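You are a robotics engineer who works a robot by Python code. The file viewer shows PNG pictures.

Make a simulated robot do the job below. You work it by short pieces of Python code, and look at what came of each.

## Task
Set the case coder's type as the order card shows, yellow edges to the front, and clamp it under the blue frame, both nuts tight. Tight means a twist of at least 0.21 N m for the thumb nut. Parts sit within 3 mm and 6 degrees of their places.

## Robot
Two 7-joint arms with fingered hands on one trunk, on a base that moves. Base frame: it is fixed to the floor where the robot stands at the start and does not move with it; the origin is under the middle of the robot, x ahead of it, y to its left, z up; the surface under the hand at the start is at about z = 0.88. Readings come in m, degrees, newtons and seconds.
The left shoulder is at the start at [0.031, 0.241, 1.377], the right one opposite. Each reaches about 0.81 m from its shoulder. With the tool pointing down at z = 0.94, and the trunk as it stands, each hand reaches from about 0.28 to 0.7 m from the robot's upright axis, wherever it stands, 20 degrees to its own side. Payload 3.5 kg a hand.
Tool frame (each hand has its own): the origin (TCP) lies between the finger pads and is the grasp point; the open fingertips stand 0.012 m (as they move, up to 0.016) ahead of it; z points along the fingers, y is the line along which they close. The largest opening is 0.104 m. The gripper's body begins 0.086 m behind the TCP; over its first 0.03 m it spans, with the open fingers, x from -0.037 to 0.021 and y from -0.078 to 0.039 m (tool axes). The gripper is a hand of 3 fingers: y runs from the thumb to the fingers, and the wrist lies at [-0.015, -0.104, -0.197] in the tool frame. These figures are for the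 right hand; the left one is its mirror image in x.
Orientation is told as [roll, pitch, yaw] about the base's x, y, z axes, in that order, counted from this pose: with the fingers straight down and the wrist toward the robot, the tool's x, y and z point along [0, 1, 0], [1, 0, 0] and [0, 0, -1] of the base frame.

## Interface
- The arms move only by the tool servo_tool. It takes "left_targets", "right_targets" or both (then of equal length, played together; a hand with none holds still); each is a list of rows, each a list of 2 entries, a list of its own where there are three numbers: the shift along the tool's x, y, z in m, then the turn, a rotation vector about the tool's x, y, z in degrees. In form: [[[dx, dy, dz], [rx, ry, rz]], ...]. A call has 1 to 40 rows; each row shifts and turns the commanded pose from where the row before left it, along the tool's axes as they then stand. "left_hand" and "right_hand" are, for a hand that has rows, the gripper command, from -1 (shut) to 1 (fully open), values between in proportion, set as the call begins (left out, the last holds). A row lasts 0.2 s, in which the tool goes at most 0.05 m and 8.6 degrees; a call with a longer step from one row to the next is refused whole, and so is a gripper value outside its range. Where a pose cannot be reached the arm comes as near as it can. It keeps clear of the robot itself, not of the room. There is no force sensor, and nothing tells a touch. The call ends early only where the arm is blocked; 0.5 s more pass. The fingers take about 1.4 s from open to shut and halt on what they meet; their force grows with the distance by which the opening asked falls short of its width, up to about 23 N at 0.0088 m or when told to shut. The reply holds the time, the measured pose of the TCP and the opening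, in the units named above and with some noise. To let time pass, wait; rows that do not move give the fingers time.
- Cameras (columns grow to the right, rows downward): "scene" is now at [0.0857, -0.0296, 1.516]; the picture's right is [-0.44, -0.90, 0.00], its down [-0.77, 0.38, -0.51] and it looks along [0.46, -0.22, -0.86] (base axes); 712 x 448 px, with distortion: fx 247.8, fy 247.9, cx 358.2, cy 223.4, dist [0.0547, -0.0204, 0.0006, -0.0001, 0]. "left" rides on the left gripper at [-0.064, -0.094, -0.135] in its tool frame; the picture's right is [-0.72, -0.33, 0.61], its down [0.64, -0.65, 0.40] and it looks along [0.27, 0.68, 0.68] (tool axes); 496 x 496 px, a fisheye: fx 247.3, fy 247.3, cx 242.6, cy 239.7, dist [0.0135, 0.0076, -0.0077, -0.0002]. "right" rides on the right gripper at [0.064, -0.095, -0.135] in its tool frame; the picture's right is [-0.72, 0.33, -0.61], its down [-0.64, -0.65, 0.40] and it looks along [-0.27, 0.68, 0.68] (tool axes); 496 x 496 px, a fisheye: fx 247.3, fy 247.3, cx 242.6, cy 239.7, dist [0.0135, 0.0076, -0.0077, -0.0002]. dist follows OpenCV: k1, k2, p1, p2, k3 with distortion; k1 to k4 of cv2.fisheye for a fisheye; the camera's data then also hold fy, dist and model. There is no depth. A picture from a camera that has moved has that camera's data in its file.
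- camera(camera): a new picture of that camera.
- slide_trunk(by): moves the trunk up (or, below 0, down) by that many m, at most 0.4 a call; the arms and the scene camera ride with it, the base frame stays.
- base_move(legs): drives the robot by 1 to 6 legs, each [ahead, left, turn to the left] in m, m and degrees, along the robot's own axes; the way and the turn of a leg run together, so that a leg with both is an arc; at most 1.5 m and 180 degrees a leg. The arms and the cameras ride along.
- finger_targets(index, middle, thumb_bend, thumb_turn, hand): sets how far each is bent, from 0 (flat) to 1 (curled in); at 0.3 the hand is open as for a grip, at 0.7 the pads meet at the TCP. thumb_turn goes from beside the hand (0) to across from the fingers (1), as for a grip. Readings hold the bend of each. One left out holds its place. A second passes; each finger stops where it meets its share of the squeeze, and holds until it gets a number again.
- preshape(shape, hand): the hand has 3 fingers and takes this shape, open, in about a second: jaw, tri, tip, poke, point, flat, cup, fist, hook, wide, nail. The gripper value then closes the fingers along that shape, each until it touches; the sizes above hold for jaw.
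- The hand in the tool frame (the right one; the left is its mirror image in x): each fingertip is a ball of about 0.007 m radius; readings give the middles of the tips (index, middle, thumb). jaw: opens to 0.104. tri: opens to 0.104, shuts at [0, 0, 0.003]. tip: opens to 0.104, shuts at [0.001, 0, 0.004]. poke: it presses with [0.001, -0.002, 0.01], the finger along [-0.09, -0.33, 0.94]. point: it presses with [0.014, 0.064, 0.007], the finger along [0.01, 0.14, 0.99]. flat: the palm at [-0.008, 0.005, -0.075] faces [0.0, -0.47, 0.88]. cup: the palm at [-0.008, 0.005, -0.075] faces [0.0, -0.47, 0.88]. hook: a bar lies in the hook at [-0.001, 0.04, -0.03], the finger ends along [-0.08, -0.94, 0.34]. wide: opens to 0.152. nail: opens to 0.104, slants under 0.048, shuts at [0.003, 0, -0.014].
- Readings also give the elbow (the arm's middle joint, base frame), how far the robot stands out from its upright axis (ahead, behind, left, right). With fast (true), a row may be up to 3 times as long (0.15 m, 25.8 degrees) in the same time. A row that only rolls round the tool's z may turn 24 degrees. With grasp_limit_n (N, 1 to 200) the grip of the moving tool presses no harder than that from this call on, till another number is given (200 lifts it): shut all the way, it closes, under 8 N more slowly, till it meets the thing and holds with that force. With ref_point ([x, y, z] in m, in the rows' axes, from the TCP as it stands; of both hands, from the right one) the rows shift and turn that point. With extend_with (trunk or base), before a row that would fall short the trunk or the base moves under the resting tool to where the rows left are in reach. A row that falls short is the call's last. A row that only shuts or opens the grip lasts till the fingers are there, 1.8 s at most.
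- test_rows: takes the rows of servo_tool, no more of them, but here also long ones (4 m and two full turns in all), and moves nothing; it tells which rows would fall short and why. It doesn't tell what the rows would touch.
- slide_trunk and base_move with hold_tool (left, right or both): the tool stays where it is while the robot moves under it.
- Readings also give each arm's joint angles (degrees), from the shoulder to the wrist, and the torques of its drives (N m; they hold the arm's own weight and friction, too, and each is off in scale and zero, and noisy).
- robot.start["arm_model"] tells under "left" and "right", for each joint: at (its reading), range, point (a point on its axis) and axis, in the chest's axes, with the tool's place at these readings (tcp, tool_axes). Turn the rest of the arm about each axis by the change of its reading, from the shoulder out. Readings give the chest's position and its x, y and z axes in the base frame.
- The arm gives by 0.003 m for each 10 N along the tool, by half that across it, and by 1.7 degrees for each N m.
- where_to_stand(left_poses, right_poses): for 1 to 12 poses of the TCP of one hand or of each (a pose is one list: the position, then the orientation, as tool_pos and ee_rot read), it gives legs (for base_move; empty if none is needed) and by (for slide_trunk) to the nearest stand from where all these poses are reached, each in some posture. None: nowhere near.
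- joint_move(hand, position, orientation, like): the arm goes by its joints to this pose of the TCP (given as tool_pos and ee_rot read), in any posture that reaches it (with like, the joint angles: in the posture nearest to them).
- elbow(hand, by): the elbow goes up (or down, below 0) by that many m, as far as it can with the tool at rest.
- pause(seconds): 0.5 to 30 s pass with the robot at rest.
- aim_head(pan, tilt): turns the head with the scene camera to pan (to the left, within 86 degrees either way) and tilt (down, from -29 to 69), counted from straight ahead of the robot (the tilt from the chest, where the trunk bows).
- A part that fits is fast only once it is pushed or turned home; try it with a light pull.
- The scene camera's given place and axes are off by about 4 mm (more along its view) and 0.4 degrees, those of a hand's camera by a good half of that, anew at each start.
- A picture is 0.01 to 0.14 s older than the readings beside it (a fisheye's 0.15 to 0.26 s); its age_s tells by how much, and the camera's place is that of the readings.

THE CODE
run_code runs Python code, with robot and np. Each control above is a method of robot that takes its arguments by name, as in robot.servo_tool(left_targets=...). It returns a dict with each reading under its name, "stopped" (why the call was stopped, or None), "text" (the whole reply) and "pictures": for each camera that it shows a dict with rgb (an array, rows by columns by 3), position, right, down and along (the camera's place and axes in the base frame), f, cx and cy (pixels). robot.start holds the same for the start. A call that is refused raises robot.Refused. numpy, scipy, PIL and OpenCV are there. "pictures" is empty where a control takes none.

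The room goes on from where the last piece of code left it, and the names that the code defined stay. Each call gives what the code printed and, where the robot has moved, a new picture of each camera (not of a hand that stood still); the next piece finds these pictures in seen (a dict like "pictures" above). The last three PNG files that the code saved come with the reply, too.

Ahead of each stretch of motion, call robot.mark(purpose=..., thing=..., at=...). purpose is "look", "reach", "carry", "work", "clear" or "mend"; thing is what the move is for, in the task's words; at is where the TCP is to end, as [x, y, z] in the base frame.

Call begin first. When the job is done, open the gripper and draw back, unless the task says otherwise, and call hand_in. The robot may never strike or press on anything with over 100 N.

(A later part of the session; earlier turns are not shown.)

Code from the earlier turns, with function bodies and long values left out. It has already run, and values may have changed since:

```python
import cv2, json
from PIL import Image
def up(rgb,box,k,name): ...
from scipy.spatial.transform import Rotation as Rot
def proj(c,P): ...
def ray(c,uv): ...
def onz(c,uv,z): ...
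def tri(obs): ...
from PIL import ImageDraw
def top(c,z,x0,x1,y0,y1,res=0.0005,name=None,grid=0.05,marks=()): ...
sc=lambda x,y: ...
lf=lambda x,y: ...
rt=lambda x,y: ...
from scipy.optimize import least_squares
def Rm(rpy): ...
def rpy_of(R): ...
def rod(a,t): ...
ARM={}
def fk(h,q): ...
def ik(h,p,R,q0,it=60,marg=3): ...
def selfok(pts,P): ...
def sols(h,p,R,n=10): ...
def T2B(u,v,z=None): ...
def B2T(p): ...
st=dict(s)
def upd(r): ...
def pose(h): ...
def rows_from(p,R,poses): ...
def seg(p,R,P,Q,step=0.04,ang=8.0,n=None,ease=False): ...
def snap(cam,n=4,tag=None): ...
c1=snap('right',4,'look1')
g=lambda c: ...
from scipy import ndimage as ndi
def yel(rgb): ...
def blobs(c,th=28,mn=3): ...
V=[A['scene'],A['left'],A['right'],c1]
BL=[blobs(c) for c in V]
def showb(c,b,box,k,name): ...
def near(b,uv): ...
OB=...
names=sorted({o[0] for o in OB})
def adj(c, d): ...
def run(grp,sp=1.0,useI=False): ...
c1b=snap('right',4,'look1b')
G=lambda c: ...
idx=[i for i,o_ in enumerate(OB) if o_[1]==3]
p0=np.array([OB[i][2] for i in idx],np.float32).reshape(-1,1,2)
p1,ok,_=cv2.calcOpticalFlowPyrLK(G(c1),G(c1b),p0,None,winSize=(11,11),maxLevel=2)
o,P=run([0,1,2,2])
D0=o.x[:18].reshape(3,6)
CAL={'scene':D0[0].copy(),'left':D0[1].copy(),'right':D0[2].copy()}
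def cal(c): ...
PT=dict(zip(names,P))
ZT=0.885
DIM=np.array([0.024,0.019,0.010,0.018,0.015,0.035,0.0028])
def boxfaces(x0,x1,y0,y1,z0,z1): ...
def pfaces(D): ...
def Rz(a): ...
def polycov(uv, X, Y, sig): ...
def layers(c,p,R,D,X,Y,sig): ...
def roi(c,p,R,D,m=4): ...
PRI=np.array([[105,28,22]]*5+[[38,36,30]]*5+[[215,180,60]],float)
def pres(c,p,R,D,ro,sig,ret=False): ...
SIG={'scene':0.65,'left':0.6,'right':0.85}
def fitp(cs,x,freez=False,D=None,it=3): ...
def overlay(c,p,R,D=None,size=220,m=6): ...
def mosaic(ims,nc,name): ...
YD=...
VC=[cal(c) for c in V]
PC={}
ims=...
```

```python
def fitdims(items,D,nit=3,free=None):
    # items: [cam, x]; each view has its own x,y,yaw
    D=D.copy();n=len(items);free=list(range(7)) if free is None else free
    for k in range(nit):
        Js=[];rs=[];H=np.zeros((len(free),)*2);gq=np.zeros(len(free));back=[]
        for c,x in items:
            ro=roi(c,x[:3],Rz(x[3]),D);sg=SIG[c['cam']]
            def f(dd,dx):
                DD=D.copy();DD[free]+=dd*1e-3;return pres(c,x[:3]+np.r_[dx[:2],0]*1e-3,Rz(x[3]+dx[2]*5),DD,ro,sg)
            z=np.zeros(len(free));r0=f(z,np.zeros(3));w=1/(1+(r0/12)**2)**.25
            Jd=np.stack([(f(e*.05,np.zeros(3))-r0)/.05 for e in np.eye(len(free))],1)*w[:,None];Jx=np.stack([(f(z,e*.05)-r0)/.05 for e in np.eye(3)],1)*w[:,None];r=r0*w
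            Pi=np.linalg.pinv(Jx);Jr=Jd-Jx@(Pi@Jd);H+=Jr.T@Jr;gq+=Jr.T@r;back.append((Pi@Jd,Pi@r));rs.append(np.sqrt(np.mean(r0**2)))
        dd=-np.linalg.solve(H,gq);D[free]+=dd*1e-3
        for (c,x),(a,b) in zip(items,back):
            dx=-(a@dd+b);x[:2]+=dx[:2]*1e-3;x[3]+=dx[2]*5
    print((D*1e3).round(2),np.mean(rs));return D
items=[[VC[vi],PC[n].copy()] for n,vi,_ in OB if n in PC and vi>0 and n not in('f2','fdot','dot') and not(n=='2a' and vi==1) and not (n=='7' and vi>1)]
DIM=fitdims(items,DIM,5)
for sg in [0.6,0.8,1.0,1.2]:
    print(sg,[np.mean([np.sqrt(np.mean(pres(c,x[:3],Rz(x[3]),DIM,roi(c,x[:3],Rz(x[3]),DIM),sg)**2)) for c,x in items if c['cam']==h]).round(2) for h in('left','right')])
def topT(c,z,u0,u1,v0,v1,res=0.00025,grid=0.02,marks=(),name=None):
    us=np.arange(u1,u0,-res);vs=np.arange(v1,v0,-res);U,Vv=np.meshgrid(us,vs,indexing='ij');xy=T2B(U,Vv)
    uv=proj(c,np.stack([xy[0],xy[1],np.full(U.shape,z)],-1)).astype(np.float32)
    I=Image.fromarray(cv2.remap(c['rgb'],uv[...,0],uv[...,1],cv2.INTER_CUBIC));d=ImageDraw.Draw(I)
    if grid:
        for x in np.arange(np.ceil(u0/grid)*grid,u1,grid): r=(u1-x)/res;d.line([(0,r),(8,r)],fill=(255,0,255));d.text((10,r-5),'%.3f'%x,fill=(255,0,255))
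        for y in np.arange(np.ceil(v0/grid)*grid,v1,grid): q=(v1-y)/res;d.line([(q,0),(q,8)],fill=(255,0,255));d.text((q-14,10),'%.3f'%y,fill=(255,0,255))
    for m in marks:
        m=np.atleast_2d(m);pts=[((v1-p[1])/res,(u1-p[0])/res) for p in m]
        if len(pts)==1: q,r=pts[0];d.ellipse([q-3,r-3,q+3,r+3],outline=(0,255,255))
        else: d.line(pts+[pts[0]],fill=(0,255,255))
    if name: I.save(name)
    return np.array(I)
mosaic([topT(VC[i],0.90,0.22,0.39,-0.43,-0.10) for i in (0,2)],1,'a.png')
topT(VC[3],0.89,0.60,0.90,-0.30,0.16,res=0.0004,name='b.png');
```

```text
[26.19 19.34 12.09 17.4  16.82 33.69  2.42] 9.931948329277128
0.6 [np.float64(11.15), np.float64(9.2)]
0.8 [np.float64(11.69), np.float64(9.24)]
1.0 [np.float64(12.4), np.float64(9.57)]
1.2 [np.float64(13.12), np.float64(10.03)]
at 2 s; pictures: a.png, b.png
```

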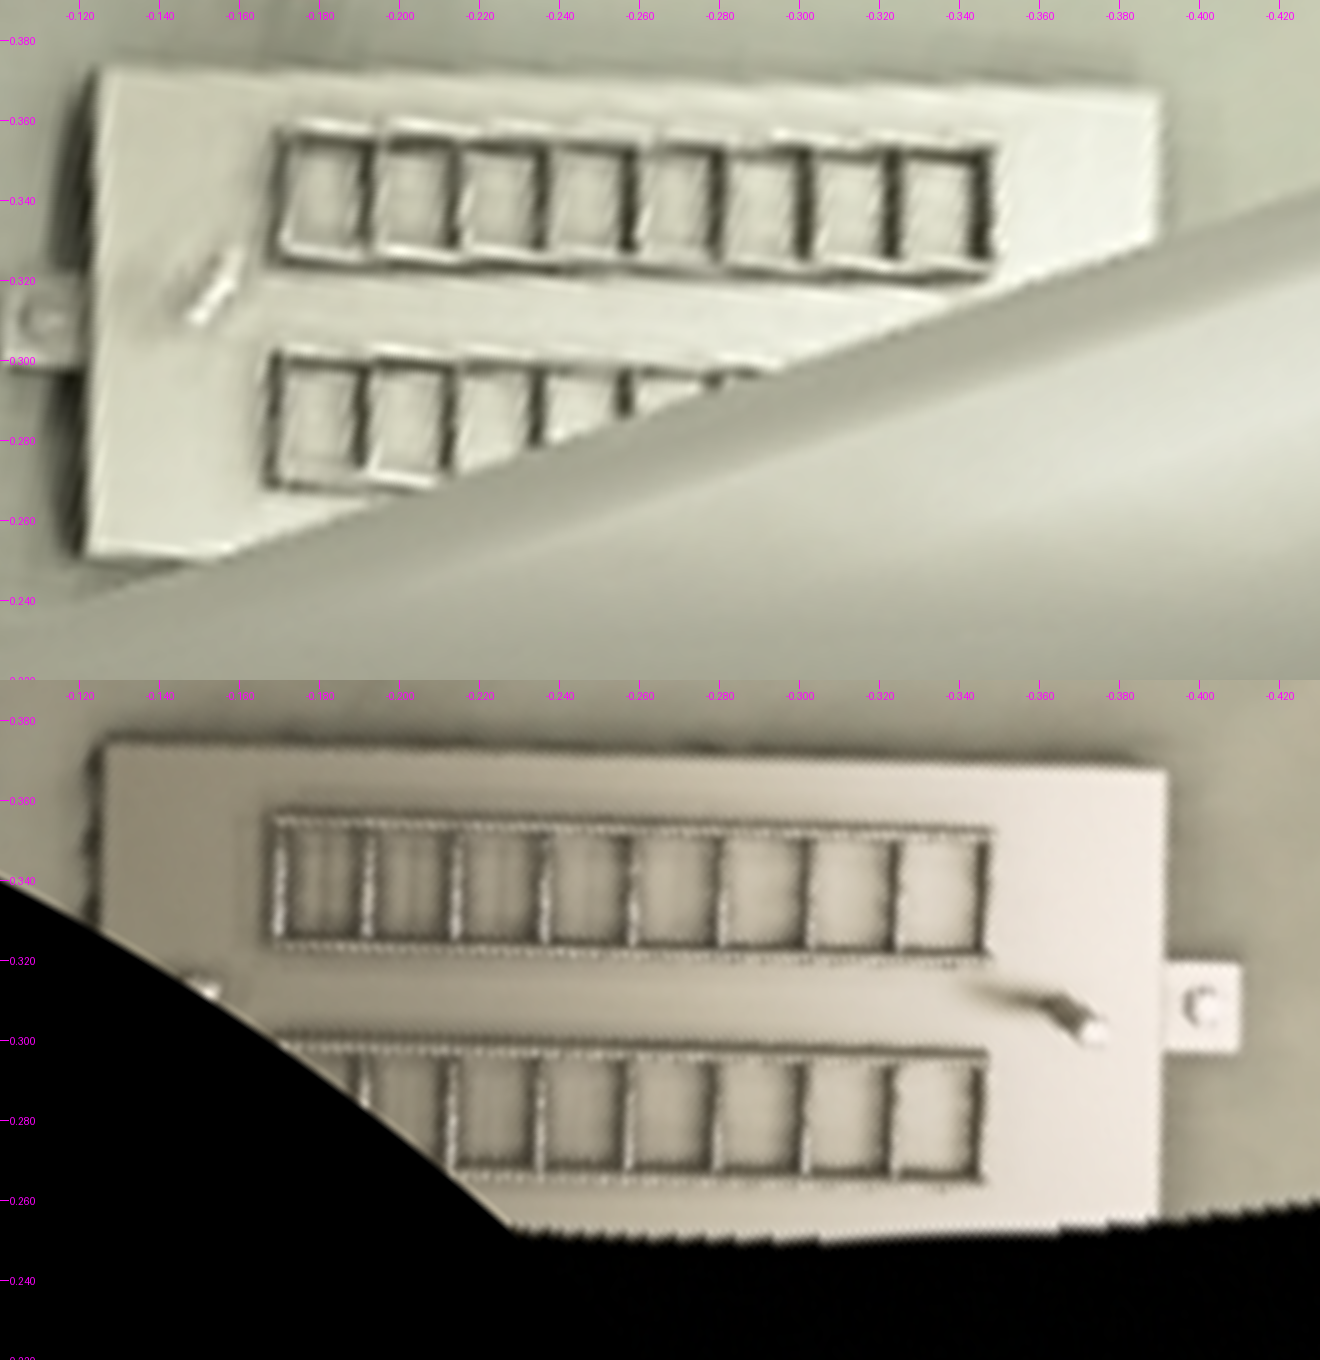

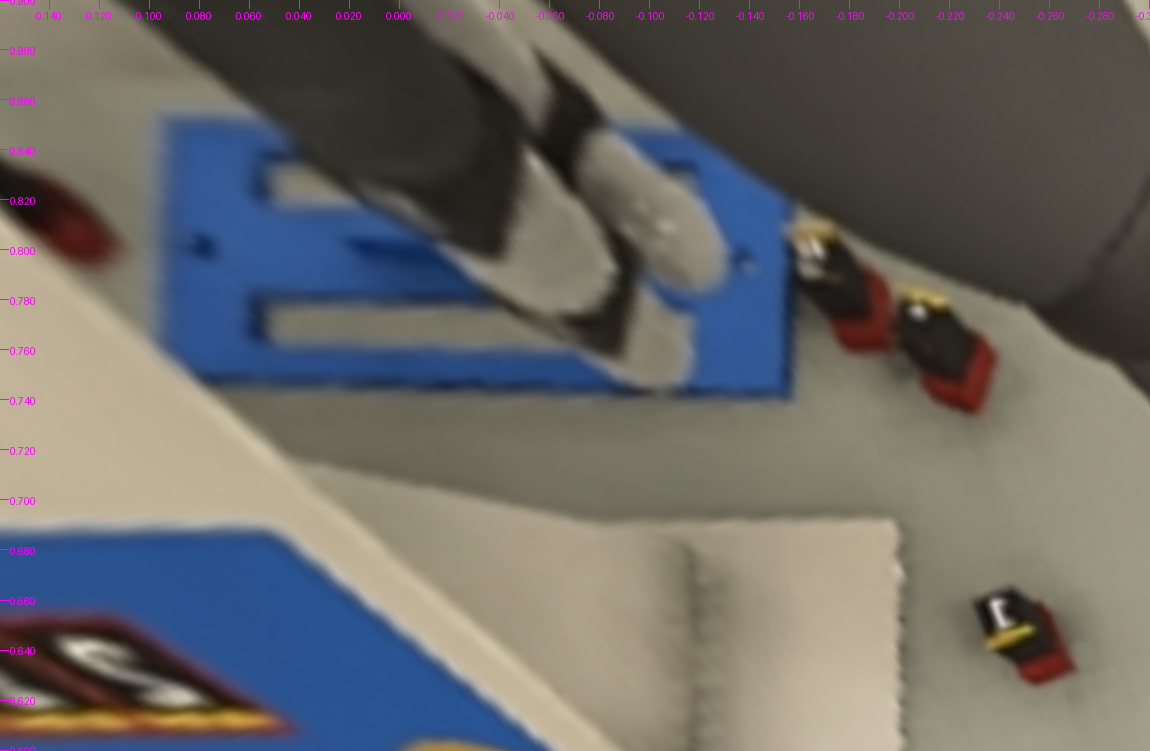

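```python
def tr(h,wps,short=True):
    p,R=pose(h);ps=[]
    for P,Q in wps:
        ps+=seg(p,R,np.array(P,float),Q,step=0.5,ang=100);p,R=ps[-1]
    p,R=pose(h);t=robot.test_rows(**{h+'_targets':rows_from(p,R,ps)})['text']
    return ' | '.join(l for l in t.split('\n') if 'fingertips at' not in l)
for x in [0.72,0.78,0.84,0.9,0.98]:
    print(x,tr('right',[([x,-0.24,0.91],Rm([0,0,0]))]))
print('f2',tr('right',[(np.r_[PC['f2'][:2],0.91],Rm([0,0,72]))]))
print('fdot',tr('right',[(np.r_[PC['fdot'][:2],0.91],Rm([0,0,51]))]))
Bp=PC['B'][:2]
w=[(np.r_[Bp,0.98],Rm([0,0,162])),(np.r_[Bp,0.91],Rm([0,0,162]))]
print('B',tr('right',w))
print('B place',tr('right',w+[(np.r_[Bp,0.98],Rm([0,0,162])),(T2B(0.31,-0.2,0.98),Rm([0,0,70])),(T2B(0.284,-0.202,0.96),Rm([0,0,-19.6])),(T2B(0.284,-0.202,0.92),Rm([0,0,-19.6]))]))
```

```text
0.72 right hand would fall short: row 1 (row 1: joint 1 at its end (1 is at the shoulder); short by 0.347 m and 43.0 degrees; the last pose is in reach with the trunk moved by -0.25 m; with extend_with the robot looks for a place from which the rows are in reach)
0.78 right hand would fall short: row 1 (row 1: joint 1 at its end (1 is at the shoulder); short by 0.404 m and 46.0 degrees; the last pose is in reach with the trunk moved by -0.4 m; with extend_with the robot looks for a place from which the rows are in reach)
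0.84 right hand would fall short: row 1, 2 (row 1: joint 1 at its end (1 is at the shoulder); short by 0.203 m and 21.0 degrees; no clear posture reaches the last pose from here; it does with the base 0.1 m ahead and 0.0 to the left and the trunk moved by -0.3; with extend_with the robot looks for a place from which the rows are in reach)
0.9 right hand would fall short: row 1, 2 (row 1: joint 1 at its end (1 is at the shoulder); short by 0.233 m and 22.0 degrees; no clear posture reaches the last pose from here; it does with the base 0.2 m ahead and 0.0 to the left and the trunk moved by -0.3; with extend_with the robot looks for a place from which the rows are in reach)
0.98 right hand would fall short: row 1, 2 (row 1: joint 1 at its end (1 is at the shoulder); short by 0.272 m and 23.0 degrees; no clear posture reaches the last pose from here; it does with the base 0.3 m ahead and 0.0 to the left and the trunk moved by -0.15; with extend_with the robot looks for a place from which the rows are in reach)
f2 right hand would fall short: row 1 (row 1: joint 1 at its end (1 is at the shoulder); short by 0.287 m and 18.0 degrees; no clear posture reaches the last pose from here; it does with the base 0.1 m ahead and 0.0 to the left and the trunk moved by -0.3; with extend_with the robot looks for a place from which the rows are in reach)
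fdot right hand would fall short: row 1 (row 1: joint 1 at its end (1 is at the shoulder); short by 0.253 m and 2.0 degrees; the last pose is in reach with the trunk moved by -0.25 m; with extend_with the robot looks for a place from which the rows are in reach)
B right hand would fall short: row 1, 2, 3 (row 1: joint 1 at its end (1 is at the shoulder); short by 0.014 m and 5.0 degrees; another posture of the arm reaches the last pose; with extend_with the robot looks for a place from which the rows are in reach)
B place right hand would fall short: row 1, 2, 3, 4, 5, 6 (row 1: joint 1 at its end (1 is at the shoulder); short by 0.014 m and 5.0 degrees; another posture of the arm reaches the last pose; with extend_with the robot looks for a place from which the rows are in reach)
at 2 s; pictures: scene
```

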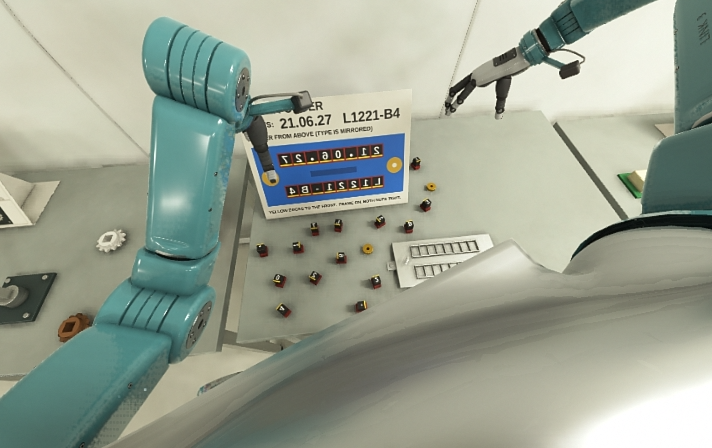

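```python
def ikc(h,p,R,q0,it=25,gain=0.3):
    # IK with joint centring in the null space
    q,ok=ik(h,p,R,q0,40)
    if not ok: return q,False
    lo,hi=ARM[h]['rng'].T;mid=(lo+hi)/2;hw=(hi-lo)/2
    for k in range(it):
        P,Q,pts,axs=fk(h,q);J=np.vstack([np.cross(axs,P-pts).T,0.3*axs.T]);n=np.linalg.svd(J)[2][-1]
        x=(q-mid)/hw;gr=(x**5/hw)@n;hs=(5*x**4/hw**2)@(n*n)+1e-6;stp=np.clip(-gr/hs,-8,8)
        if abs(stp)<0.3: break
        q2,ok2=ik(h,p,R,q+n*stp,10)
        if not ok2: break
        q=q2
    return q,True
def marg(h,q): lo,hi=ARM[h]['rng'].T;return np.minimum(q-lo,hi-q).min()
for xyz in [(0.33,-0.30,-0.465),(0.42,-0.2,-0.465),(0.42,-0.2,-0.37)]:
    print(xyz)
    for y in [-110,-60,-20,40,100,162]:
        ss=sols('right',np.array(xyz),Rm([0,0,y]),10);out=[]
        for q in ss:
            q,_=ikc('right',np.array(xyz),Rm([0,0,y]),q)
            if not any(np.abs(q-o_).max()<25 for o_ in out): out.append(q)
        for q in out: print('  ',y,q.round(0),'m',round(marg('right',q)),'elbow',fk('right',q)[2][3].round(2))
```

```text
(0.33, -0.3, -0.465)
   -110 [  5. -14.   5.  97. 128. 106. -86.] m 9 elbow [ 0.07 -0.17 -0.29]
   -110 [  71.   36. -118.   97. -113.   92.    2.] m 23 elbow [ 0.26 -0.4  -0.1 ]
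   -110 [  44.   40.  -80.   97.   46. -111.  169.] m 3 elbow [ 0.2  -0.41 -0.18]
   -60 [-10.   9. -11. 114. -29. -90.  70.] m 25 elbow [-0.01 -0.28 -0.3 ]
   -60 [ -11.    1.   -5.  114.  147.   86. -117.] m 17 elbow [-0.01 -0.24 -0.3 ]
   -20 [ -1.  54. -42. 120.  -0. -69.  80.] m 24 elbow [ 0.04 -0.47 -0.19]
   40 [ 11.  69. -53. 109.  54. -25.  -0.] m 35 elbow [ 0.06 -0.51 -0.12]
   40 [  47.   73.  -96.  109. -143.   16. -154.] m 18 elbow [ 0.1  -0.52 -0.08]
   100 [ 39.  60. -71.  86. -71.  58.  86.] m 57 elbow [ 0.14 -0.49 -0.13]
   100 [ 25.  56. -49.  86.  98. -67. -92.] m 48 elbow [ 0.12 -0.48 -0.16]
   100 [ 81.  -9. 134.  86.  96.  81.  -3.] m 13 elbow [ 0.31 -0.21 -0.07]
   162 [ 61.  44. -97.  74. -75.  84.  43.] m 31 elbow [ 0.23 -0.43 -0.12]
   162 [ 80. -18. 133.  74.  62.  75. -27.] m 5 elbow [ 0.31 -0.17 -0.07]
   162 [  77.  -20.  127.   74. -112.  -79.  151.] m 3 elbow [ 0.3  -0.16 -0.08]
   162 [  56.   44.  -89.   74.  100.  -88. -136.] m 27 elbow [ 0.22 -0.43 -0.13]
(0.42, -0.2, -0.465)
   -110 [ 25. -18.  -1.  65. 130. 108. -67.] m 5 elbow [ 0.17 -0.15 -0.25]
   -110 [  62.   15.  -98.   65.   61. -102.  167.] m 5 elbow [ 0.28 -0.29 -0.15]
   -110 [  25.  -13.  -10.   65.  -39. -112.  117.] m 3 elbow [ 0.17 -0.17 -0.25]
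   -60 [  72.   22. -120.   92. -134.   86.  -32.] m 27 elbow [ 0.29 -0.33 -0.1 ]
   -60 [  23.   17.  -48.   92.   -8. -103.  101.] m 12 elbow [ 0.15 -0.31 -0.26]
   -20 [ 10.  24. -37. 104.  -7. -78.  61.] m 37 elbow [ 0.09 -0.35 -0.27]
   -20 [  -0.    1.  -13.  104.  161.   72. -146.] m 3 elbow [ 0.05 -0.24 -0.3 ]
   40 [ 24.  45. -51.  97.  47. -43.   0.] m 47 elbow [ 0.13 -0.44 -0.2 ]
   40 [   5.   16.   -8.   97. -144.   68.  148.] m 20 elbow [ 0.07 -0.32 -0.29]
   100 [ 51.  39. -77.  68. -73.  60.  92.] m 55 elbow [ 0.22 -0.41 -0.15]
   100 [ 42.  36. -59.  68.  94. -69. -86.] m 46 elbow [ 0.2  -0.4  -0.18]
   162 [ 64.  14. -97.  34. -71.  91.  35.] m 24 elbow [ 0.29 -0.29 -0.13]
   162 [  61.   14.  -85.   34.   98.  -95. -144.] m 20 elbow [ 0.28 -0.29 -0.14]
(0.42, -0.2, -0.37)
   -110 [  87.   16. -121.   81.  -91.   95.   -4.] m 20 elbow [ 0.32 -0.3  -0.03]
   -60 [  76.   30. -106.  106.   48. -101.  142.] m 14 elbow [ 0.28 -0.37 -0.08]
   -60 [  12.   -7.  -17.  106.  -41. -106.   62.] m 9 elbow [ 0.11 -0.19 -0.29]
   -60 [  88.   26. -122.  106. -123.   90.  -30.] m 25 elbow [ 0.3  -0.35 -0.02]
   -20 [   4.   -2.  -11.  118.  161.   90. -155.] m 3 elbow [ 0.07 -0.23 -0.3 ]
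   -20 [ 53.  45. -82. 118.  21. -88.  94.] m 26 elbow [ 0.21 -0.43 -0.14]
   40 [ 37.  55. -58. 112.  52. -51.  12.] m 32 elbow [ 0.15 -0.47 -0.15]
   40 [  73.   58. -103.  112. -130.   34. -148.] m 24 elbow [ 0.19 -0.48 -0.06]
   100 [ 62.  47. -81.  84. -71.  63. 104.] m 52 elbow [ 0.22 -0.44 -0.1 ]
   100 [100. -18. 144.  84.  86.  76.  19.] m 3 elbow [ 0.31 -0.16  0.03]
   100 [ 52.  45. -64.  84. 100. -71. -73.] m 44 elbow [ 0.21 -0.43 -0.13]
   162 [  77.   25. -104.   59.  -61.   92.   48.] m 23 elbow [ 0.3  -0.34 -0.07]
   162 [  72.   26.  -93.   59.  110.  -97. -130.] m 18 elbow [ 0.29 -0.35 -0.09]
at 2 s; pictures: none, as the robot has not moved
```

```python
def chest(): return np.array(st['chest position'],float),np.array(st['chest axes'],float).T
def w2c(p,R,ch=None):
    c,Cx=ch or chest();return Cx.T@(p-c),Cx.T@R
# card: leaning plate, table frame
cb=B2T(PT['BR']);ct=B2T(PT['TR']);print(cb,ct)
_a=np.linspace(0,1,32)[:,None,None];_v=np.linspace(-0.203,0.222,44)[None,:,None]
_p=(np.array([0.503,0,0.888])*(1-_a)+np.array([0.654,0,1.149])*_a+_v*np.array([0,1,0])).reshape(-1,3)
_s=np.array([[u,v,z] for v in(-0.12,0.14) for u in np.arange(0.52,0.69,0.01) for z in np.arange(0.89,1.12,0.01) if z<0.888+(u-0.503)*1.73 and z<0.89+(0.69-u)*5.0])
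_p=np.vstack([_p,_s]);_p[:,0]+=(_p[:,1]+0.2)*0.019
CARD=np.c_[T2B(_p[:,0],_p[:,1]).T,_p[:,2]]
from scipy.spatial import cKDTree
CT=cKDTree(CARD)
def spheres(h,q,ch=None):
    c,Cx=ch or chest();P,Q,pts,_=fk(h,q);P=Cx@P+c;Q=Cx@Q;pts=pts@Cx.T+c;sx=1 if h=='right' else -1
    S=[]
    for a,b,r_,tag in[(pts[1],pts[3],0.06,'upper'),(pts[3],pts[5],0.05,'fore'),(pts[5],P+Q@[-0.01*sx,-0.04,-0.11],0.045,'wrist')]:
        S+=[(a+(b-a)*t,r_,tag) for t in np.linspace(0,1,7)]
    for v,r_,tag in[([-0.005,0.01,-0.08],0.035,'palm'),([0,0.035,-0.045],0.025,'fing'),([0,0.025,-0.01],0.015,'fing'),([0,-0.045,-0.05],0.022,'thumb'),([0,-0.025,-0.01],0.015,'thumb'),([0.068,-0.105,-0.145],0.028,'cam')]:
        S.append((P+Q@(np.array(v)*[sx,1,1]),r_,tag))
    return S
def clear(h,q,ch=None):
    S=spheres(h,q,ch);d=CT.query([x[0] for x in S])[0]-[x[1] for x in S];i=d.argmin()
    dw=min(0.89-B2T(x[0])[0]-x[1] for x in S)
    return round(d[i],3),S[i][2],'wall',round(dw,3)
for hz in[0.97,1.02]:
  pB=np.r_[PC['B'][:2],hz];RB=Rm([0,0,PC['B'][3]+180])
  qB,ok=ikc('right',*w2c(pB,RB),[56,44,-89,74,100,-88,-136]);print(qB.round(),ok)
  q0=np.array(st['right_joint angles']);c,Cx=chest()
  for t in np.linspace(0,1,11):
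    q=q0+(qB-q0)*t;print(round(t,1),(Cx@fk('right',q)[0]+c).round(3),clear('right',q))
```

```text
[ 0.50314758 -0.19995833  0.89095453] [ 0.65356904 -0.19786323  1.14829934]
[  66.   50.  -92.   85.  104.  -90. -130.] True
0.0 [ 0.459 -0.522  1.102] (np.float64(0.094), 'fing', 'wall', np.float64(0.246))
0.1 [ 0.466 -0.636  1.138] (np.float64(0.191), 'fing', 'wall', np.float64(0.223))
0.2 [ 0.429 -0.737  1.153] (np.float64(0.291), 'fing', 'wall', np.float64(0.224))
0.3 [ 0.366 -0.803  1.129] (np.float64(0.362), 'palm', 'wall', np.float64(0.258))
0.4 [ 0.305 -0.818  1.068] (np.float64(0.387), 'palm', 'wall', np.float64(0.302))
0.5 [ 0.268 -0.779  0.99 ] (np.float64(0.359), 'palm', 'wall', np.float64(0.347))
0.6 [ 0.264 -0.697  0.921] (np.float64(0.284), 'palm', 'wall', np.float64(0.381))
0.7 [ 0.283 -0.589  0.882] (np.float64(0.185), 'palm', 'wall', np.float64(0.388))
0.8 [ 0.311 -0.475  0.881] (np.float64(0.102), 'palm', 'wall', np.float64(0.358))
0.9 [ 0.331 -0.375  0.914] (np.float64(0.069), 'wrist', 'wall', np.float64(0.334))
1.0 [ 0.336 -0.301  0.97 ] (np.float64(0.077), 'fore', 'wall', np.float64(0.322))
[  74.   54.  -94.   92.  109.  -93. -126.] True
0.0 [ 0.459 -0.522  1.102] (np.float64(0.094), 'fing', 'wall', np.float64(0.246))
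0.1 [ 0.469 -0.632  1.142] (np.float64(0.188), 'fing', 'wall', np.float64(0.221))
0.2 [ 0.435 -0.731  1.16 ] (np.float64(0.285), 'fing', 'wall', np.float64(0.221))
0.3 [ 0.375 -0.795  1.138] (np.float64(0.353), 'palm', 'wall', np.float64(0.252))
0.4 [ 0.318 -0.807  1.078] (np.float64(0.374), 'palm', 'wall', np.float64(0.293))
0.5 [ 0.286 -0.764  1.003] (np.float64(0.342), 'palm', 'wall', np.float64(0.333))
0.6 [ 0.285 -0.678  0.94 ] (np.float64(0.263), 'palm', 'wall', np.float64(0.366))
0.7 [ 0.305 -0.568  0.91 ] (np.float64(0.164), 'palm', 'wall', np.float64(0.376))
0.8 [ 0.328 -0.457  0.919] (np.float64(0.094), 'fing', 'wall', np.float64(0.348))
0.9 [ 0.34  -0.364  0.959] (np.float64(0.079), 'thumb', 'wall', np.float64(0.328))
1.0 [ 0.336 -0.301  1.02 ] (np.float64(0.102), 'fore', 'wall', np.float64(0.322))
at 2 s; pictures: none, as the robot has not moved
```

```python
def bez(ctrl,n=200):
    c=np.array(ctrl,float);t=np.linspace(0,1,n)[:,None,None];c=c[None]
    while c.shape[1]>1: c=c[:,:-1]*(1-t)+c[:,1:]*t
    return c[:,0]
def curve(ctrl,step=0.042,ang=8.0,Rf=None):
    # ctrl rows: x,y,z,yaw[,extra angles]; returns poses along the Bezier curve, eased at both ends
    C=bez(ctrl,400);Rf=Rf or (lambda a:Rm([0,0,a[0]]))
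    d=np.diff(C,axis=0);cost=np.maximum(np.linalg.norm(d[:,:3],axis=1)/step,np.linalg.norm(d[:,3:],axis=1)/ang);S=np.r_[0,np.cumsum(cost)]
    if S[-1]<=0.6: w=np.ones(1)
    elif S[-1]<=1.3: w=np.ones(2)
    else: w=np.r_[0.6,np.ones(max(1,int(np.ceil(S[-1]-1.1)))),0.5]
    ss=np.cumsum(w)/w.sum()*S[-1]
    X=np.stack([np.interp(ss,S,C[:,i]) for i in range(C.shape[1])],1)
    return [(x[:3],Rf(x[3:])) for x in X]
def trp(h,ps):
    p,R=pose(h);t=robot.test_rows(**{h+'_targets':rows_from(p,R,ps)})['text']
    return ' | '.join(l for l in t.split('\n') if 'fingertips at' not in l)
p,R=pose('right');yB=PC['B'][3]+180
for via in [(0.3,-0.45,1.08),(0.2,-0.45,1.08),(0.1,-0.45,1.08),(0.15,-0.35,1.05),(0.1,-0.55,1.05)]:
    ps=curve([np.r_[p,53.5],np.r_[via,110],np.r_[PC['B'][:2],0.96,yB]])
    print(via,len(ps),trp('right',ps))
```

```text
(0.3, -0.45, 1.08) 15 right hand would fall short: row 12, 13, 14, 15 (row 12: joint 1, 2 at its end (1 is at the shoulder); short by 0.009 m and 3.0 degrees; another posture of the arm reaches the last pose; with extend_with the robot looks for a place from which the rows are in reach)
(0.2, -0.45, 1.08) 15 right hand would fall short: row 13, 14, 15 (row 13: joint 1, 2 at its end (1 is at the shoulder); short by 0.017 m and 5.0 degrees; another posture of the arm reaches the last pose; with extend_with the robot looks for a place from which the rows are in reach)
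(0.1, -0.45, 1.08) 15 every row is in reach
(0.15, -0.35, 1.05) 15 right hand would fall short: row 13, 14, 15 (row 13: joint 1, 2 at its end (1 is at the shoulder); short by 0.018 m and 6.0 degrees; another posture of the arm reaches the last pose; with extend_with the robot looks for a place from which the rows are in reach)
(0.1, -0.55, 1.05) 15 right hand would fall short: row 13, 14, 15 (row 13: joint 1, 2 at its end (1 is at the shoulder); short by 0.026 m and 5.0 degrees; another posture of the arm reaches the last pose; with extend_with the robot looks for a place from which the rows are in reach)
at 2 s; pictures: scene
```

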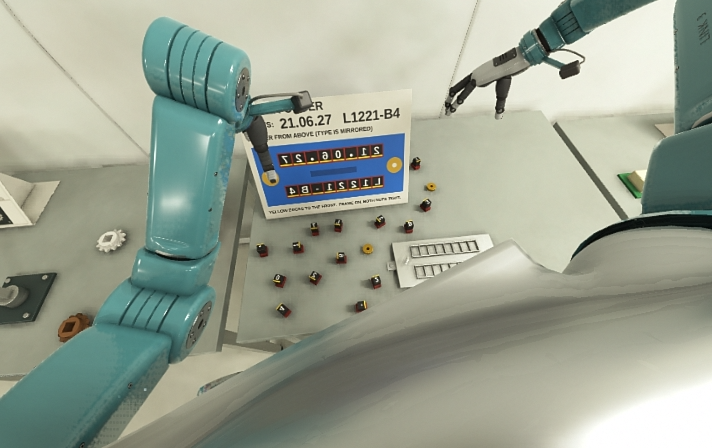

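```python
q0=np.array(st['right_joint angles']);c,Cx=chest();out=[]
for xy in [(0.3,-0.42),(0.25,-0.4),(0.33,-0.35),(0.38,-0.45),(0.25,-0.5)]:
  for z in [1.03,1.10]:
    for y in [60,90,120,162]:
      for seed in ([25,56,-49,86,98,-67,-92],[39,60,-71,86,-71,58,86],[0,85,-50,100,60,-20,0]):
        q1,ok=ik('right',*w2c(np.r_[xy,z],Rm([0,0,y])),seed)
        if not ok: continue
        T=np.array([Cx@fk('right',q0+(q1-q0)*t)[0]+c for t in np.linspace(0,1,15)]);L=np.linalg.norm(np.diff(T,axis=0),axis=1).sum()
        out.append((round(L+np.linalg.norm(T[-1]-np.r_[PC['B'][:2],0.96]),2),xy,z,y,q1.round().tolist(),T[:,2].min().round(3),T[:,1].min().round(2),min(clear('right',q0+(q1-q0)*t)[0] for t in np.linspace(0,1,8))))
for o_ in sorted(out)[:25]: print(o_)
```

```text
(np.float64(0.52), (0.3, -0.42), 1.1, 60, [39.0, 104.0, -63.0, 113.0, -48.0, 44.0, 106.0], np.float64(1.098), np.float64(-0.57), np.float64(0.094))
(np.float64(0.53), (0.3, -0.42), 1.1, 90, [45.0, 93.0, -60.0, 102.0, -53.0, 70.0, 87.0], np.float64(1.099), np.float64(-0.57), np.float64(0.094))
(np.float64(0.54), (0.25, -0.4), 1.1, 90, [41.0, 103.0, -63.0, 115.0, -49.0, 61.0, 85.0], np.float64(1.1), np.float64(-0.56), np.float64(0.094))
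(np.float64(0.54), (0.3, -0.42), 1.03, 60, [31.0, 97.0, -65.0, 107.0, -48.0, 37.0, 99.0], np.float64(1.03), np.float64(-0.59), np.float64(0.094))
(np.float64(0.55), (0.25, -0.4), 1.03, 90, [34.0, 96.0, -66.0, 109.0, -52.0, 54.0, 79.0], np.float64(1.03), np.float64(-0.58), np.float64(0.094))
(np.float64(0.55), (0.25, -0.4), 1.1, 60, [37.0, 113.0, -69.0, 124.0, -44.0, 36.0, 100.0], np.float64(1.099), np.float64(-0.57), np.float64(0.094))
(np.float64(0.55), (0.25, -0.4), 1.1, 120, [48.0, 91.0, -62.0, 109.0, -58.0, 84.0, 72.0], np.float64(1.099), np.float64(-0.55), np.float64(0.094))
(np.float64(0.55), (0.3, -0.42), 1.03, 90, [39.0, 87.0, -64.0, 97.0, -54.0, 63.0, 81.0], np.float64(1.03), np.float64(-0.59), np.float64(0.094))
(np.float64(0.55), (0.33, -0.35), 1.03, 90, [44.0, 79.0, -65.0, 102.0, -64.0, 61.0, 97.0], np.float64(1.023), np.float64(-0.58), np.float64(0.094))
(np.float64(0.55), (0.33, -0.35), 1.1, 60, [44.0, 94.0, -61.0, 120.0, -68.0, 44.0, 131.0], np.float64(1.081), np.float64(-0.56), np.float64(0.094))
(np.float64(0.55), (0.33, -0.35), 1.1, 90, [51.0, 84.0, -61.0, 108.0, -61.0, 68.0, 103.0], np.float64(1.087), np.float64(-0.56), np.float64(0.094))
(np.float64(0.56), (0.3, -0.42), 1.1, 120, [53.0, 82.0, -62.0, 96.0, -61.0, 93.0, 71.0], np.float64(1.094), np.float64(-0.57), np.float64(0.094))
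(np.float64(0.56), (0.33, -0.35), 1.03, 60, [38.0, 88.0, -65.0, 114.0, -71.0, 36.0, 126.0], np.float64(1.017), np.float64(-0.59), np.float64(0.094))
(np.float64(0.57), (0.25, -0.4), 1.03, 60, [30.0, 104.0, -72.0, 118.0, -43.0, 28.0, 93.0], np.float64(1.03), np.float64(-0.59), np.float64(0.094))
(np.float64(0.57), (0.25, -0.4), 1.03, 120, [42.0, 86.0, -67.0, 104.0, -63.0, 76.0, 67.0], np.float64(1.03), np.float64(-0.57), np.float64(0.094))
(np.float64(0.57), (0.38, -0.45), 1.1, 60, [46.0, 87.0, -58.0, 92.0, -57.0, 59.0, 111.0], np.float64(1.092), np.float64(-0.59), np.float64(0.094))
(np.float64(0.58), (0.25, -0.5), 1.1, 60, [34.0, 112.0, -69.0, 102.0, -29.0, 50.0, 79.0], np.float64(1.1), np.float64(-0.6), np.float64(0.094))
(np.float64(0.58), (0.25, -0.5), 1.1, 90, [38.0, 102.0, -62.0, 93.0, -43.0, 74.0, 68.0], np.float64(1.1), np.float64(-0.59), np.float64(0.094))
(np.float64(0.58), (0.3, -0.42), 1.03, 120, [47.0, 78.0, -65.0, 90.0, -64.0, 85.0, 64.0], np.float64(1.028), np.float64(-0.59), np.float64(0.094))
(np.float64(0.58), (0.33, -0.35), 1.03, 120, [52.0, 70.0, -67.0, 94.0, -67.0, 83.0, 76.0], np.float64(1.02), np.float64(-0.58), np.float64(0.094))
(np.float64(0.58), (0.33, -0.35), 1.1, 120, [58.0, 73.0, -63.0, 99.0, -64.0, 90.0, 83.0], np.float64(1.082), np.float64(-0.57), np.float64(0.094))
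(np.float64(0.59), (0.25, -0.5), 1.1, 120, [45.0, 92.0, -60.0, 90.0, -58.0, 94.0, 54.0], np.float64(1.1), np.float64(-0.58), np.float64(0.094))
(np.float64(0.59), (0.33, -0.35), 1.03, 60, [10.0, 88.0, -37.0, 114.0, 107.0, -37.0, -53.0], np.float64(1.017), np.float64(-0.64), np.float64(0.094))
(np.float64(0.59), (0.33, -0.35), 1.03, 60, [13.0, 88.0, -40.0, 114.0, 108.0, -37.0, -53.0], np.float64(1.017), np.float64(-0.64), np.float64(0.094))
(np.float64(0.6), (0.25, -0.5), 1.03, 60, [28.0, 104.0, -72.0, 97.0, -25.0, 44.0, 71.0], np.float64(1.03), np.float64(-0.62), np.float64(0.094))
at 2 s; pictures: none, as the robot has not moved
```

```python
for o_ in [o_ for o_ in sorted(out) if o_[4][5]<0 and o_[3]>=90][:22]: print([float(v) if isinstance(v,np.floating) else v for v in o_])
```

```text
[0.78, (0.25, -0.4), 1.03, 90, [5.0, 98.0, -42.0, 109.0, 134.0, -50.0, -104.0], 1.014, -0.7, 0.094]
[0.78, (0.33, -0.35), 1.03, 90, [22.0, 75.0, -38.0, 102.0, 110.0, -67.0, -81.0], 0.997, -0.72, 0.094]
[0.78, (0.33, -0.35), 1.03, 90, [23.0, 76.0, -39.0, 102.0, 111.0, -66.0, -81.0], 0.997, -0.72, 0.094]
[0.78, (0.33, -0.35), 1.1, 90, [23.0, 80.0, -29.0, 108.0, 114.0, -73.0, -74.0], 1.054, -0.7, 0.094]
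[0.8, (0.25, -0.4), 1.03, 90, [14.0, 97.0, -49.0, 109.0, 132.0, -51.0, -103.0], 1.014, -0.71, 0.094]
[0.8, (0.33, -0.35), 1.1, 90, [28.0, 81.0, -36.0, 108.0, 116.0, -71.0, -75.0], 1.055, -0.7, 0.094]
[0.81, (0.25, -0.4), 1.1, 90, [13.0, 109.0, -43.0, 115.0, 141.0, -54.0, -104.0], 1.078, -0.69, 0.094]
[0.84, (0.25, -0.4), 1.1, 90, [23.0, 106.0, -50.0, 115.0, 137.0, -57.0, -100.0], 1.078, -0.7, 0.094]
[0.84, (0.3, -0.42), 1.03, 90, [14.0, 86.0, -37.0, 97.0, 124.0, -65.0, -98.0], 1.01, -0.75, 0.094]
[0.84, (0.3, -0.42), 1.03, 90, [16.0, 86.0, -39.0, 97.0, 124.0, -65.0, -98.0], 1.011, -0.75, 0.094]
[0.84, (0.3, -0.42), 1.1, 90, [18.0, 94.0, -35.0, 102.0, 130.0, -68.0, -94.0], 1.073, -0.73, 0.094]
[0.85, (0.3, -0.42), 1.1, 90, [19.0, 94.0, -37.0, 102.0, 130.0, -69.0, -94.0], 1.073, -0.73, 0.094]
[0.86, (0.25, -0.4), 1.03, 120, [16.0, 85.0, -39.0, 104.0, 115.0, -79.0, -112.0], 1.003, -0.74, 0.094]
[0.86, (0.25, -0.4), 1.1, 120, [18.0, 92.0, -33.0, 109.0, 123.0, -83.0, -109.0], 1.064, -0.72, 0.094]
[0.87, (0.25, -0.4), 1.03, 120, [19.0, 85.0, -42.0, 104.0, 116.0, -78.0, -112.0], 1.003, -0.74, 0.094]
[0.87, (0.25, -0.4), 1.1, 120, [23.0, 92.0, -38.0, 109.0, 123.0, -83.0, -109.0], 1.064, -0.72, 0.094]
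[0.92, (0.25, -0.4), 1.03, 162, [27.0, 71.0, -41.0, 105.0, 96.0, -107.0, -133.0], 0.987, -0.77, 0.094]
[0.92, (0.33, -0.35), 1.03, 120, [33.0, 64.0, -41.0, 94.0, 104.0, -92.0, -101.0], 0.973, -0.77, 0.094]
[0.92, (0.33, -0.35), 1.03, 120, [36.0, 65.0, -45.0, 94.0, 106.0, -90.0, -101.0], 0.973, -0.78, 0.094]
[0.93, (0.25, -0.4), 1.1, 162, [35.0, 77.0, -41.0, 111.0, 106.0, -112.0, -128.0], 1.039, -0.75, 0.094]
[0.93, (0.33, -0.35), 1.1, 120, [36.0, 66.0, -33.0, 99.0, 108.0, -100.0, -93.0], 1.024, -0.76, 0.094]
[0.94, (0.25, -0.4), 1.03, 162, [34.0, 73.0, -51.0, 105.0, 98.0, -103.0, -133.0], 0.987, -0.77, 0.094]
at 2 s; pictures: none, as the robot has not moved
```

```python
p,R=pose('right');hov=np.r_[PC['B'][:2],0.96]
for via in [(0.1,-0.45,1.08),(0.05,-0.45,1.08),(0.1,-0.42,1.1),(0.12,-0.45,1.05),(0.08,-0.42,1.02)]:
  for vy in (110,80):
    ps=curve([np.r_[p,53.5],np.r_[via,vy],np.r_[hov,yB]])
    ps+=[(hov-[0,0,0.05],Rm([0,0,yB])),(hov+[0,0,0.02],Rm([0,0,yB]))]
    ps+=curve([np.r_[hov+[0,0,.02],yB],np.r_[T2B(0.284+0.06,-0.202,0.96),-19.6]],ang=16)
    print(via,vy,len(ps),trp('right',ps)[:200])
```

```text
(0.1, -0.45, 1.08) 110 30 right hand would fall short: row 29, 30 (row 29: joint 5, 7 at its end (1 is at the shoulder); short by 0.004 m and 9.0 degrees; another posture of the arm reaches the last pose; with extend_with the 
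(0.1, -0.45, 1.08) 80 31 right hand would fall short: row 30, 31 (row 30: joint 5, 7 at its end (1 is at the shoulder); short by 0.004 m and 9.0 degrees; another posture of the arm reaches the last pose; with extend_with the 
(0.05, -0.45, 1.08) 110 31 right hand would fall short: row 30, 31 (row 30: joint 5, 7 at its end (1 is at the shoulder); short by 0.004 m and 9.0 degrees; another posture of the arm reaches the last pose; with extend_with the 
(0.05, -0.45, 1.08) 80 32 right hand would fall short: row 31, 32 (row 31: joint 5, 7 at its end (1 is at the shoulder); short by 0.004 m and 9.0 degrees; another posture of the arm reaches the last pose; with extend_with the 
(0.1, -0.42, 1.1) 110 30 right hand would fall short: row 29, 30 (row 29: joint 5, 7 at its end (1 is at the shoulder); short by 0.004 m and 9.0 degrees; another posture of the arm reaches the last pose; with extend_with the 
(0.1, -0.42, 1.1) 80 32 right hand would fall short: row 15, 16, 17, 18, 19, 20, 21, 22, 23, 29, 30, 31, 32 (row 15: joint 1, 2 at its end (1 is at the shoulder); short by 0.022 m and 7.0 degrees; another posture of the arm 
(0.12, -0.45, 1.05) 110 30 right hand would fall short: row 13, 14, 15, 16, 17, 18, 19, 20, 21, 22, 27, 28, 29, 30 (row 13: joint 1, 2 at its end (1 is at the shoulder); short by 0.017 m and 4.0 degrees; another posture of the 
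(0.12, -0.45, 1.05) 80 31 right hand would fall short: row 30, 31 (row 30: joint 5, 7 at its end (1 is at the shoulder); short by 0.004 m and 9.0 degrees; another posture of the arm reaches the last pose; with extend_with the 
(0.08, -0.42, 1.02) 110 30 right hand would fall short: row 29, 30 (row 29: joint 5, 7 at its end (1 is at the shoulder); short by 0.004 m and 9.0 degrees; another posture of the arm reaches the last pose; with extend_with the 
(0.08, -0.42, 1.02) 80 32 right hand would fall short: row 31, 32 (row 31: joint 5, 7 at its end (1 is at the shoulder); short by 0.004 m and 9.0 degrees; another posture of the arm reaches the last pose; with extend_with the
at 2 s; pictures: scene
```

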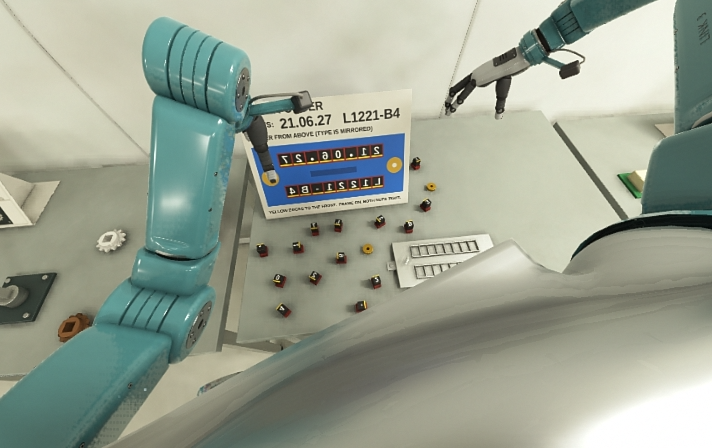

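```python
out=[]
for xy in [(0.3,-0.42),(0.33,-0.38),(0.38,-0.42),(0.36,-0.48),(0.3,-0.5)]:
  for z in [1.05,1.10]:
    for y in [54,70]:
      for seed in ([10,80,-37,110,100,-40,-50],[5,60,-25,110,80,-45,-30]):
        q1,ok=ik('right',*w2c(np.r_[xy,z],Rm([0,0,y])),seed)
        if not ok: continue
        T=np.array([Cx@fk('right',q0+(q1-q0)*t)[0]+c for t in np.linspace(0,1,15)]);L=np.linalg.norm(np.diff(T,axis=0),axis=1).sum()
        out.append([round(float(L+np.linalg.norm(T[-1]-np.r_[PC['B'][:2],0.96])),2),xy,z,y,q1.round().tolist(),float(T[:,2].min().round(3)),float(T[:,1].min().round(2))])
for o_ in sorted(out)[:16]: print(o_)
```

```text
[0.55, (0.33, -0.38), 1.05, 54, [-5.0, 98.0, -27.0, 114.0, 123.0, -29.0, -60.0], 1.042, -0.61]
[0.59, (0.33, -0.38), 1.05, 54, [6.0, 96.0, -36.0, 114.0, 119.0, -31.0, -57.0], 1.042, -0.63]
[0.61, (0.33, -0.38), 1.1, 54, [6.0, 105.0, -33.0, 117.0, 129.0, -31.0, -60.0], 1.09, -0.62]
[0.62, (0.33, -0.38), 1.05, 70, [-9.0, 86.0, -11.0, 107.0, 117.0, -51.0, -70.0], 1.029, -0.65]
[0.62, (0.33, -0.38), 1.1, 54, [11.0, 103.0, -36.0, 117.0, 126.0, -33.0, -58.0], 1.09, -0.62]
[0.65, (0.33, -0.38), 1.1, 70, [-6.0, 102.0, -17.0, 111.0, 134.0, -45.0, -76.0], 1.078, -0.63]
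[0.67, (0.38, -0.42), 1.1, 54, [-3.0, 86.0, -7.0, 101.0, 114.0, -54.0, -55.0], 1.081, -0.66]
[0.68, (0.33, -0.38), 1.05, 70, [10.0, 89.0, -32.0, 107.0, 119.0, -49.0, -72.0], 1.032, -0.68]
[0.69, (0.38, -0.42), 1.05, 54, [2.0, 78.0, -13.0, 97.0, 107.0, -54.0, -57.0], 1.034, -0.69]
[0.7, (0.3, -0.42), 1.05, 54, [6.0, 105.0, -46.0, 112.0, 146.0, -28.0, -85.0], 1.043, -0.67]
[0.7, (0.3, -0.42), 1.05, 54, [10.0, 104.0, -48.0, 112.0, 143.0, -29.0, -83.0], 1.043, -0.67]
[0.7, (0.33, -0.38), 1.1, 70, [12.0, 95.0, -30.0, 111.0, 125.0, -50.0, -70.0], 1.078, -0.66]
[0.71, (0.3, -0.42), 1.05, 70, [-7.0, 103.0, -30.0, 105.0, 145.0, -41.0, -96.0], 1.037, -0.68]
[0.73, (0.38, -0.42), 1.05, 54, [14.0, 83.0, -30.0, 97.0, 113.0, -49.0, -59.0], 1.037, -0.71]
[0.73, (0.38, -0.42), 1.1, 54, [14.0, 89.0, -26.0, 101.0, 117.0, -52.0, -56.0], 1.083, -0.69]
[0.74, (0.3, -0.42), 1.05, 70, [3.0, 100.0, -37.0, 105.0, 139.0, -43.0, -92.0], 1.038, -0.69]
at 2 s; pictures: none, as the robot has not moved
```

```python
robot.mark(purpose='reach',thing='type B',at=[float(PC['B'][0]),float(PC['B'][1]),0.91])
r=upd(robot.preshape(shape='tip',hand='right'));print(st['right_fingertips'],st['right_width'],st['right_bend'])
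pi=np.array([0.34,-0.37,1.04]);q1,ok=ik('right',*w2c(pi,Rm([0,0,54])),[10,86,-36,112,108,-35,-52]);print(q1.round())
r=upd(robot.joint_move(hand='right',position=pi.tolist(),orientation=[0,0,54],like=q1.tolist()))
print(r['text'])
p,R=pose('right')
ps=curve([np.r_[p,54],np.r_[hov,yB]])
t=ps+[(hov-[0,0,0.05],Rm([0,0,yB])),(hov+[0,0,0.02],Rm([0,0,yB]))]
for du in (0,0.06): print(trp('right',t+curve([np.r_[hov+[0,0,.02],yB],np.r_[T2B(0.284+du,-0.202,0.96),-19.6]],ang=16)+[(T2B(0.284+du,-0.202,0.92),Rm([0,0,-19.6]))]))
c2=snap('right',3,'mid')
```

```text
[[0.0009, 0.0577, 0.003], [-0.009, -0.0033, -0.0453], [-0.0004, -0.0591, 0.0022]] 0.1032 [0.31, 0.92, 0.3, 0.97]
[  9.  91. -36. 113. 110. -34. -51.]
clock: 6.2
left_tool_pos: [0.4709, -0.0187, 1.1719]
left_ee_rot: [0.0, 0.0, 0.0]
left_width: 0.1038
left_shape: jaw
left_bend: [0.3, 0.3, 0.3, 0.97]
left_fingertips: [[-0.0056, 0.0583, 0.0029], [0.0108, 0.059, 0.0041], [0.0004, -0.0589, 0.0023]]
left_joint angles: [44.5, -11.3, -38.9, 100.8, -5.5, -112.3, 37.9]
left_joint torques: [10.27, -7.73, 2.28, 4.15, -0.34, 0.36, 0.05]
left_elbow: [0.25, 0.1672, 1.1775]
right_tool_pos: [0.34, -0.3684, 1.0411]
right_ee_rot: [-0.2, -0.1, 53.9]
right_width: 0.104
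right_shape: tip
right_bend: [0.3, 0.93, 0.3, 0.97]
right_fingertips: [[0.0006, 0.0585, 0.0023], [-0.0089, -0.0043, -0.0467], [-0.0002, -0.0598, 0.0019]]
right_joint angles: [3.6, 90.7, -31.0, 112.8, 109.8, -33.3, -50.4]
right_joint torques: [4.94, 9.29, 5.02, 0.52, 0.38, 0.26, 0.06]
right_elbow: [0.0571, -0.5429, 1.3702]
trunk travel left (down, up): [-0.471, 0.283]
robot x, y, heading: [0.0004, 0.0005, 0.1]
stands out: [0.546, 0.24, 0.302, 0.603]
chest position: [0.0118, 0.0003, 1.3793]
chest axes: [[0.9995, 0.0, -0.0305], [0.0, 1.0, 0.0], [0.0305, 0.0, 0.9995]]
head pan, tilt: [-25.9, 59.4]
right hand would fall short: row 30 (row 30: joint 4 at its end (1 is at the shoulder); short by 0.004 m and 4.0 degrees; another posture of the arm reaches the last pose; with extend_with the robot looks for a place from which the rows are in reach)
every row is in reach
at 6 s; pictures: scene, right
```

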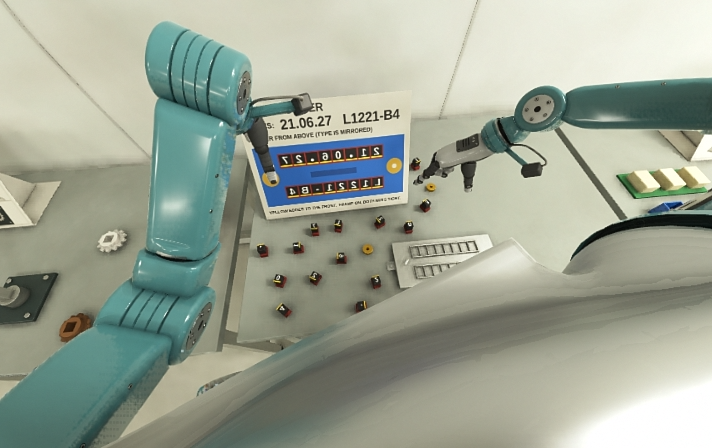

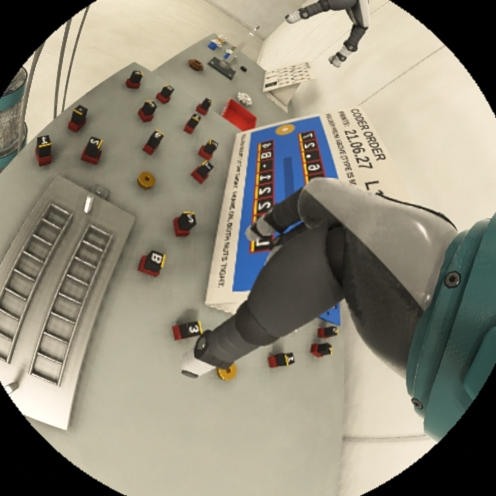

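```python
def settle(h,n=4,tag=None,t=0.5):
    upd(robot.pause(seconds=t));c=snap(h,n,tag);c['tp'],c['tR']=pose(h);c['tips']=np.array(st[h+'_fingertips']);c['q']=st[h+'_joint angles'];c['base']=st['robot x, y, heading'];return c
c2=settle('right',4,'mid')
CMD={'right':(pi.copy(),Rm([0,0,54]))}
def gv(w): return float(np.clip(w/0.104*2-1,-1,1))
def play(h,ps,w=None,check=True,**kw):
    p,R=CMD[h];rows=rows_from(p,R,ps)
    if check:
        t=robot.test_rows(**{h+'_targets':rows})['text']
        if 'every row is in reach' not in t: raise RuntimeError(t)
    if w is not None: kw[h+'_hand']=gv(w)
    r=upd(robot.servo_tool(**{h+'_targets':rows},**kw));CMD[h]=(ps[-1][0].copy(),ps[-1][1].copy())
    return r
def err(h):
    p,R=pose(h);return ((p-CMD[h][0])*1e3).round(1),np.degrees(Rot.from_matrix(R@CMD[h][1].T).as_rotvec()).round(2)
print(err('right'))
hov=np.r_[PC['B'][:2],0.955]
r=play('right',curve([np.r_[pi,54],np.r_[hov+[0,0,0.04],110],np.r_[hov,yB]]),w=0.042)
c3=settle('right',4,'hoverB');print(err('right'),st['right_fingertips'],st['right_width'],st['right_joint angles'],st['right_elbow'])
up(c3['rgb'],(0,0,496,496),2.5,'a.png')
up(c2['rgb'],(0,30,260,440),3,'b.png')
```

```text
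(array([0.1, 1.2, 1. ]), array([ 0.02, -0.14, -0.2 ]))
(array([-0. ,  0.6,  0.3]), array([ 0.03,  0.1 , -0.03])) [[-0.0004, 0.0281, 0.0041], [-0.0089, -0.0043, -0.0467], [-0.0004, -0.0287, 0.0028]] 0.0415 [43.0, 45.4, -58.1, 83.1, 86.8, -104.8, -129.9] [0.1952, -0.4399, 1.2141]
at 11 s; pictures: scene, right, a.png, b.png
```

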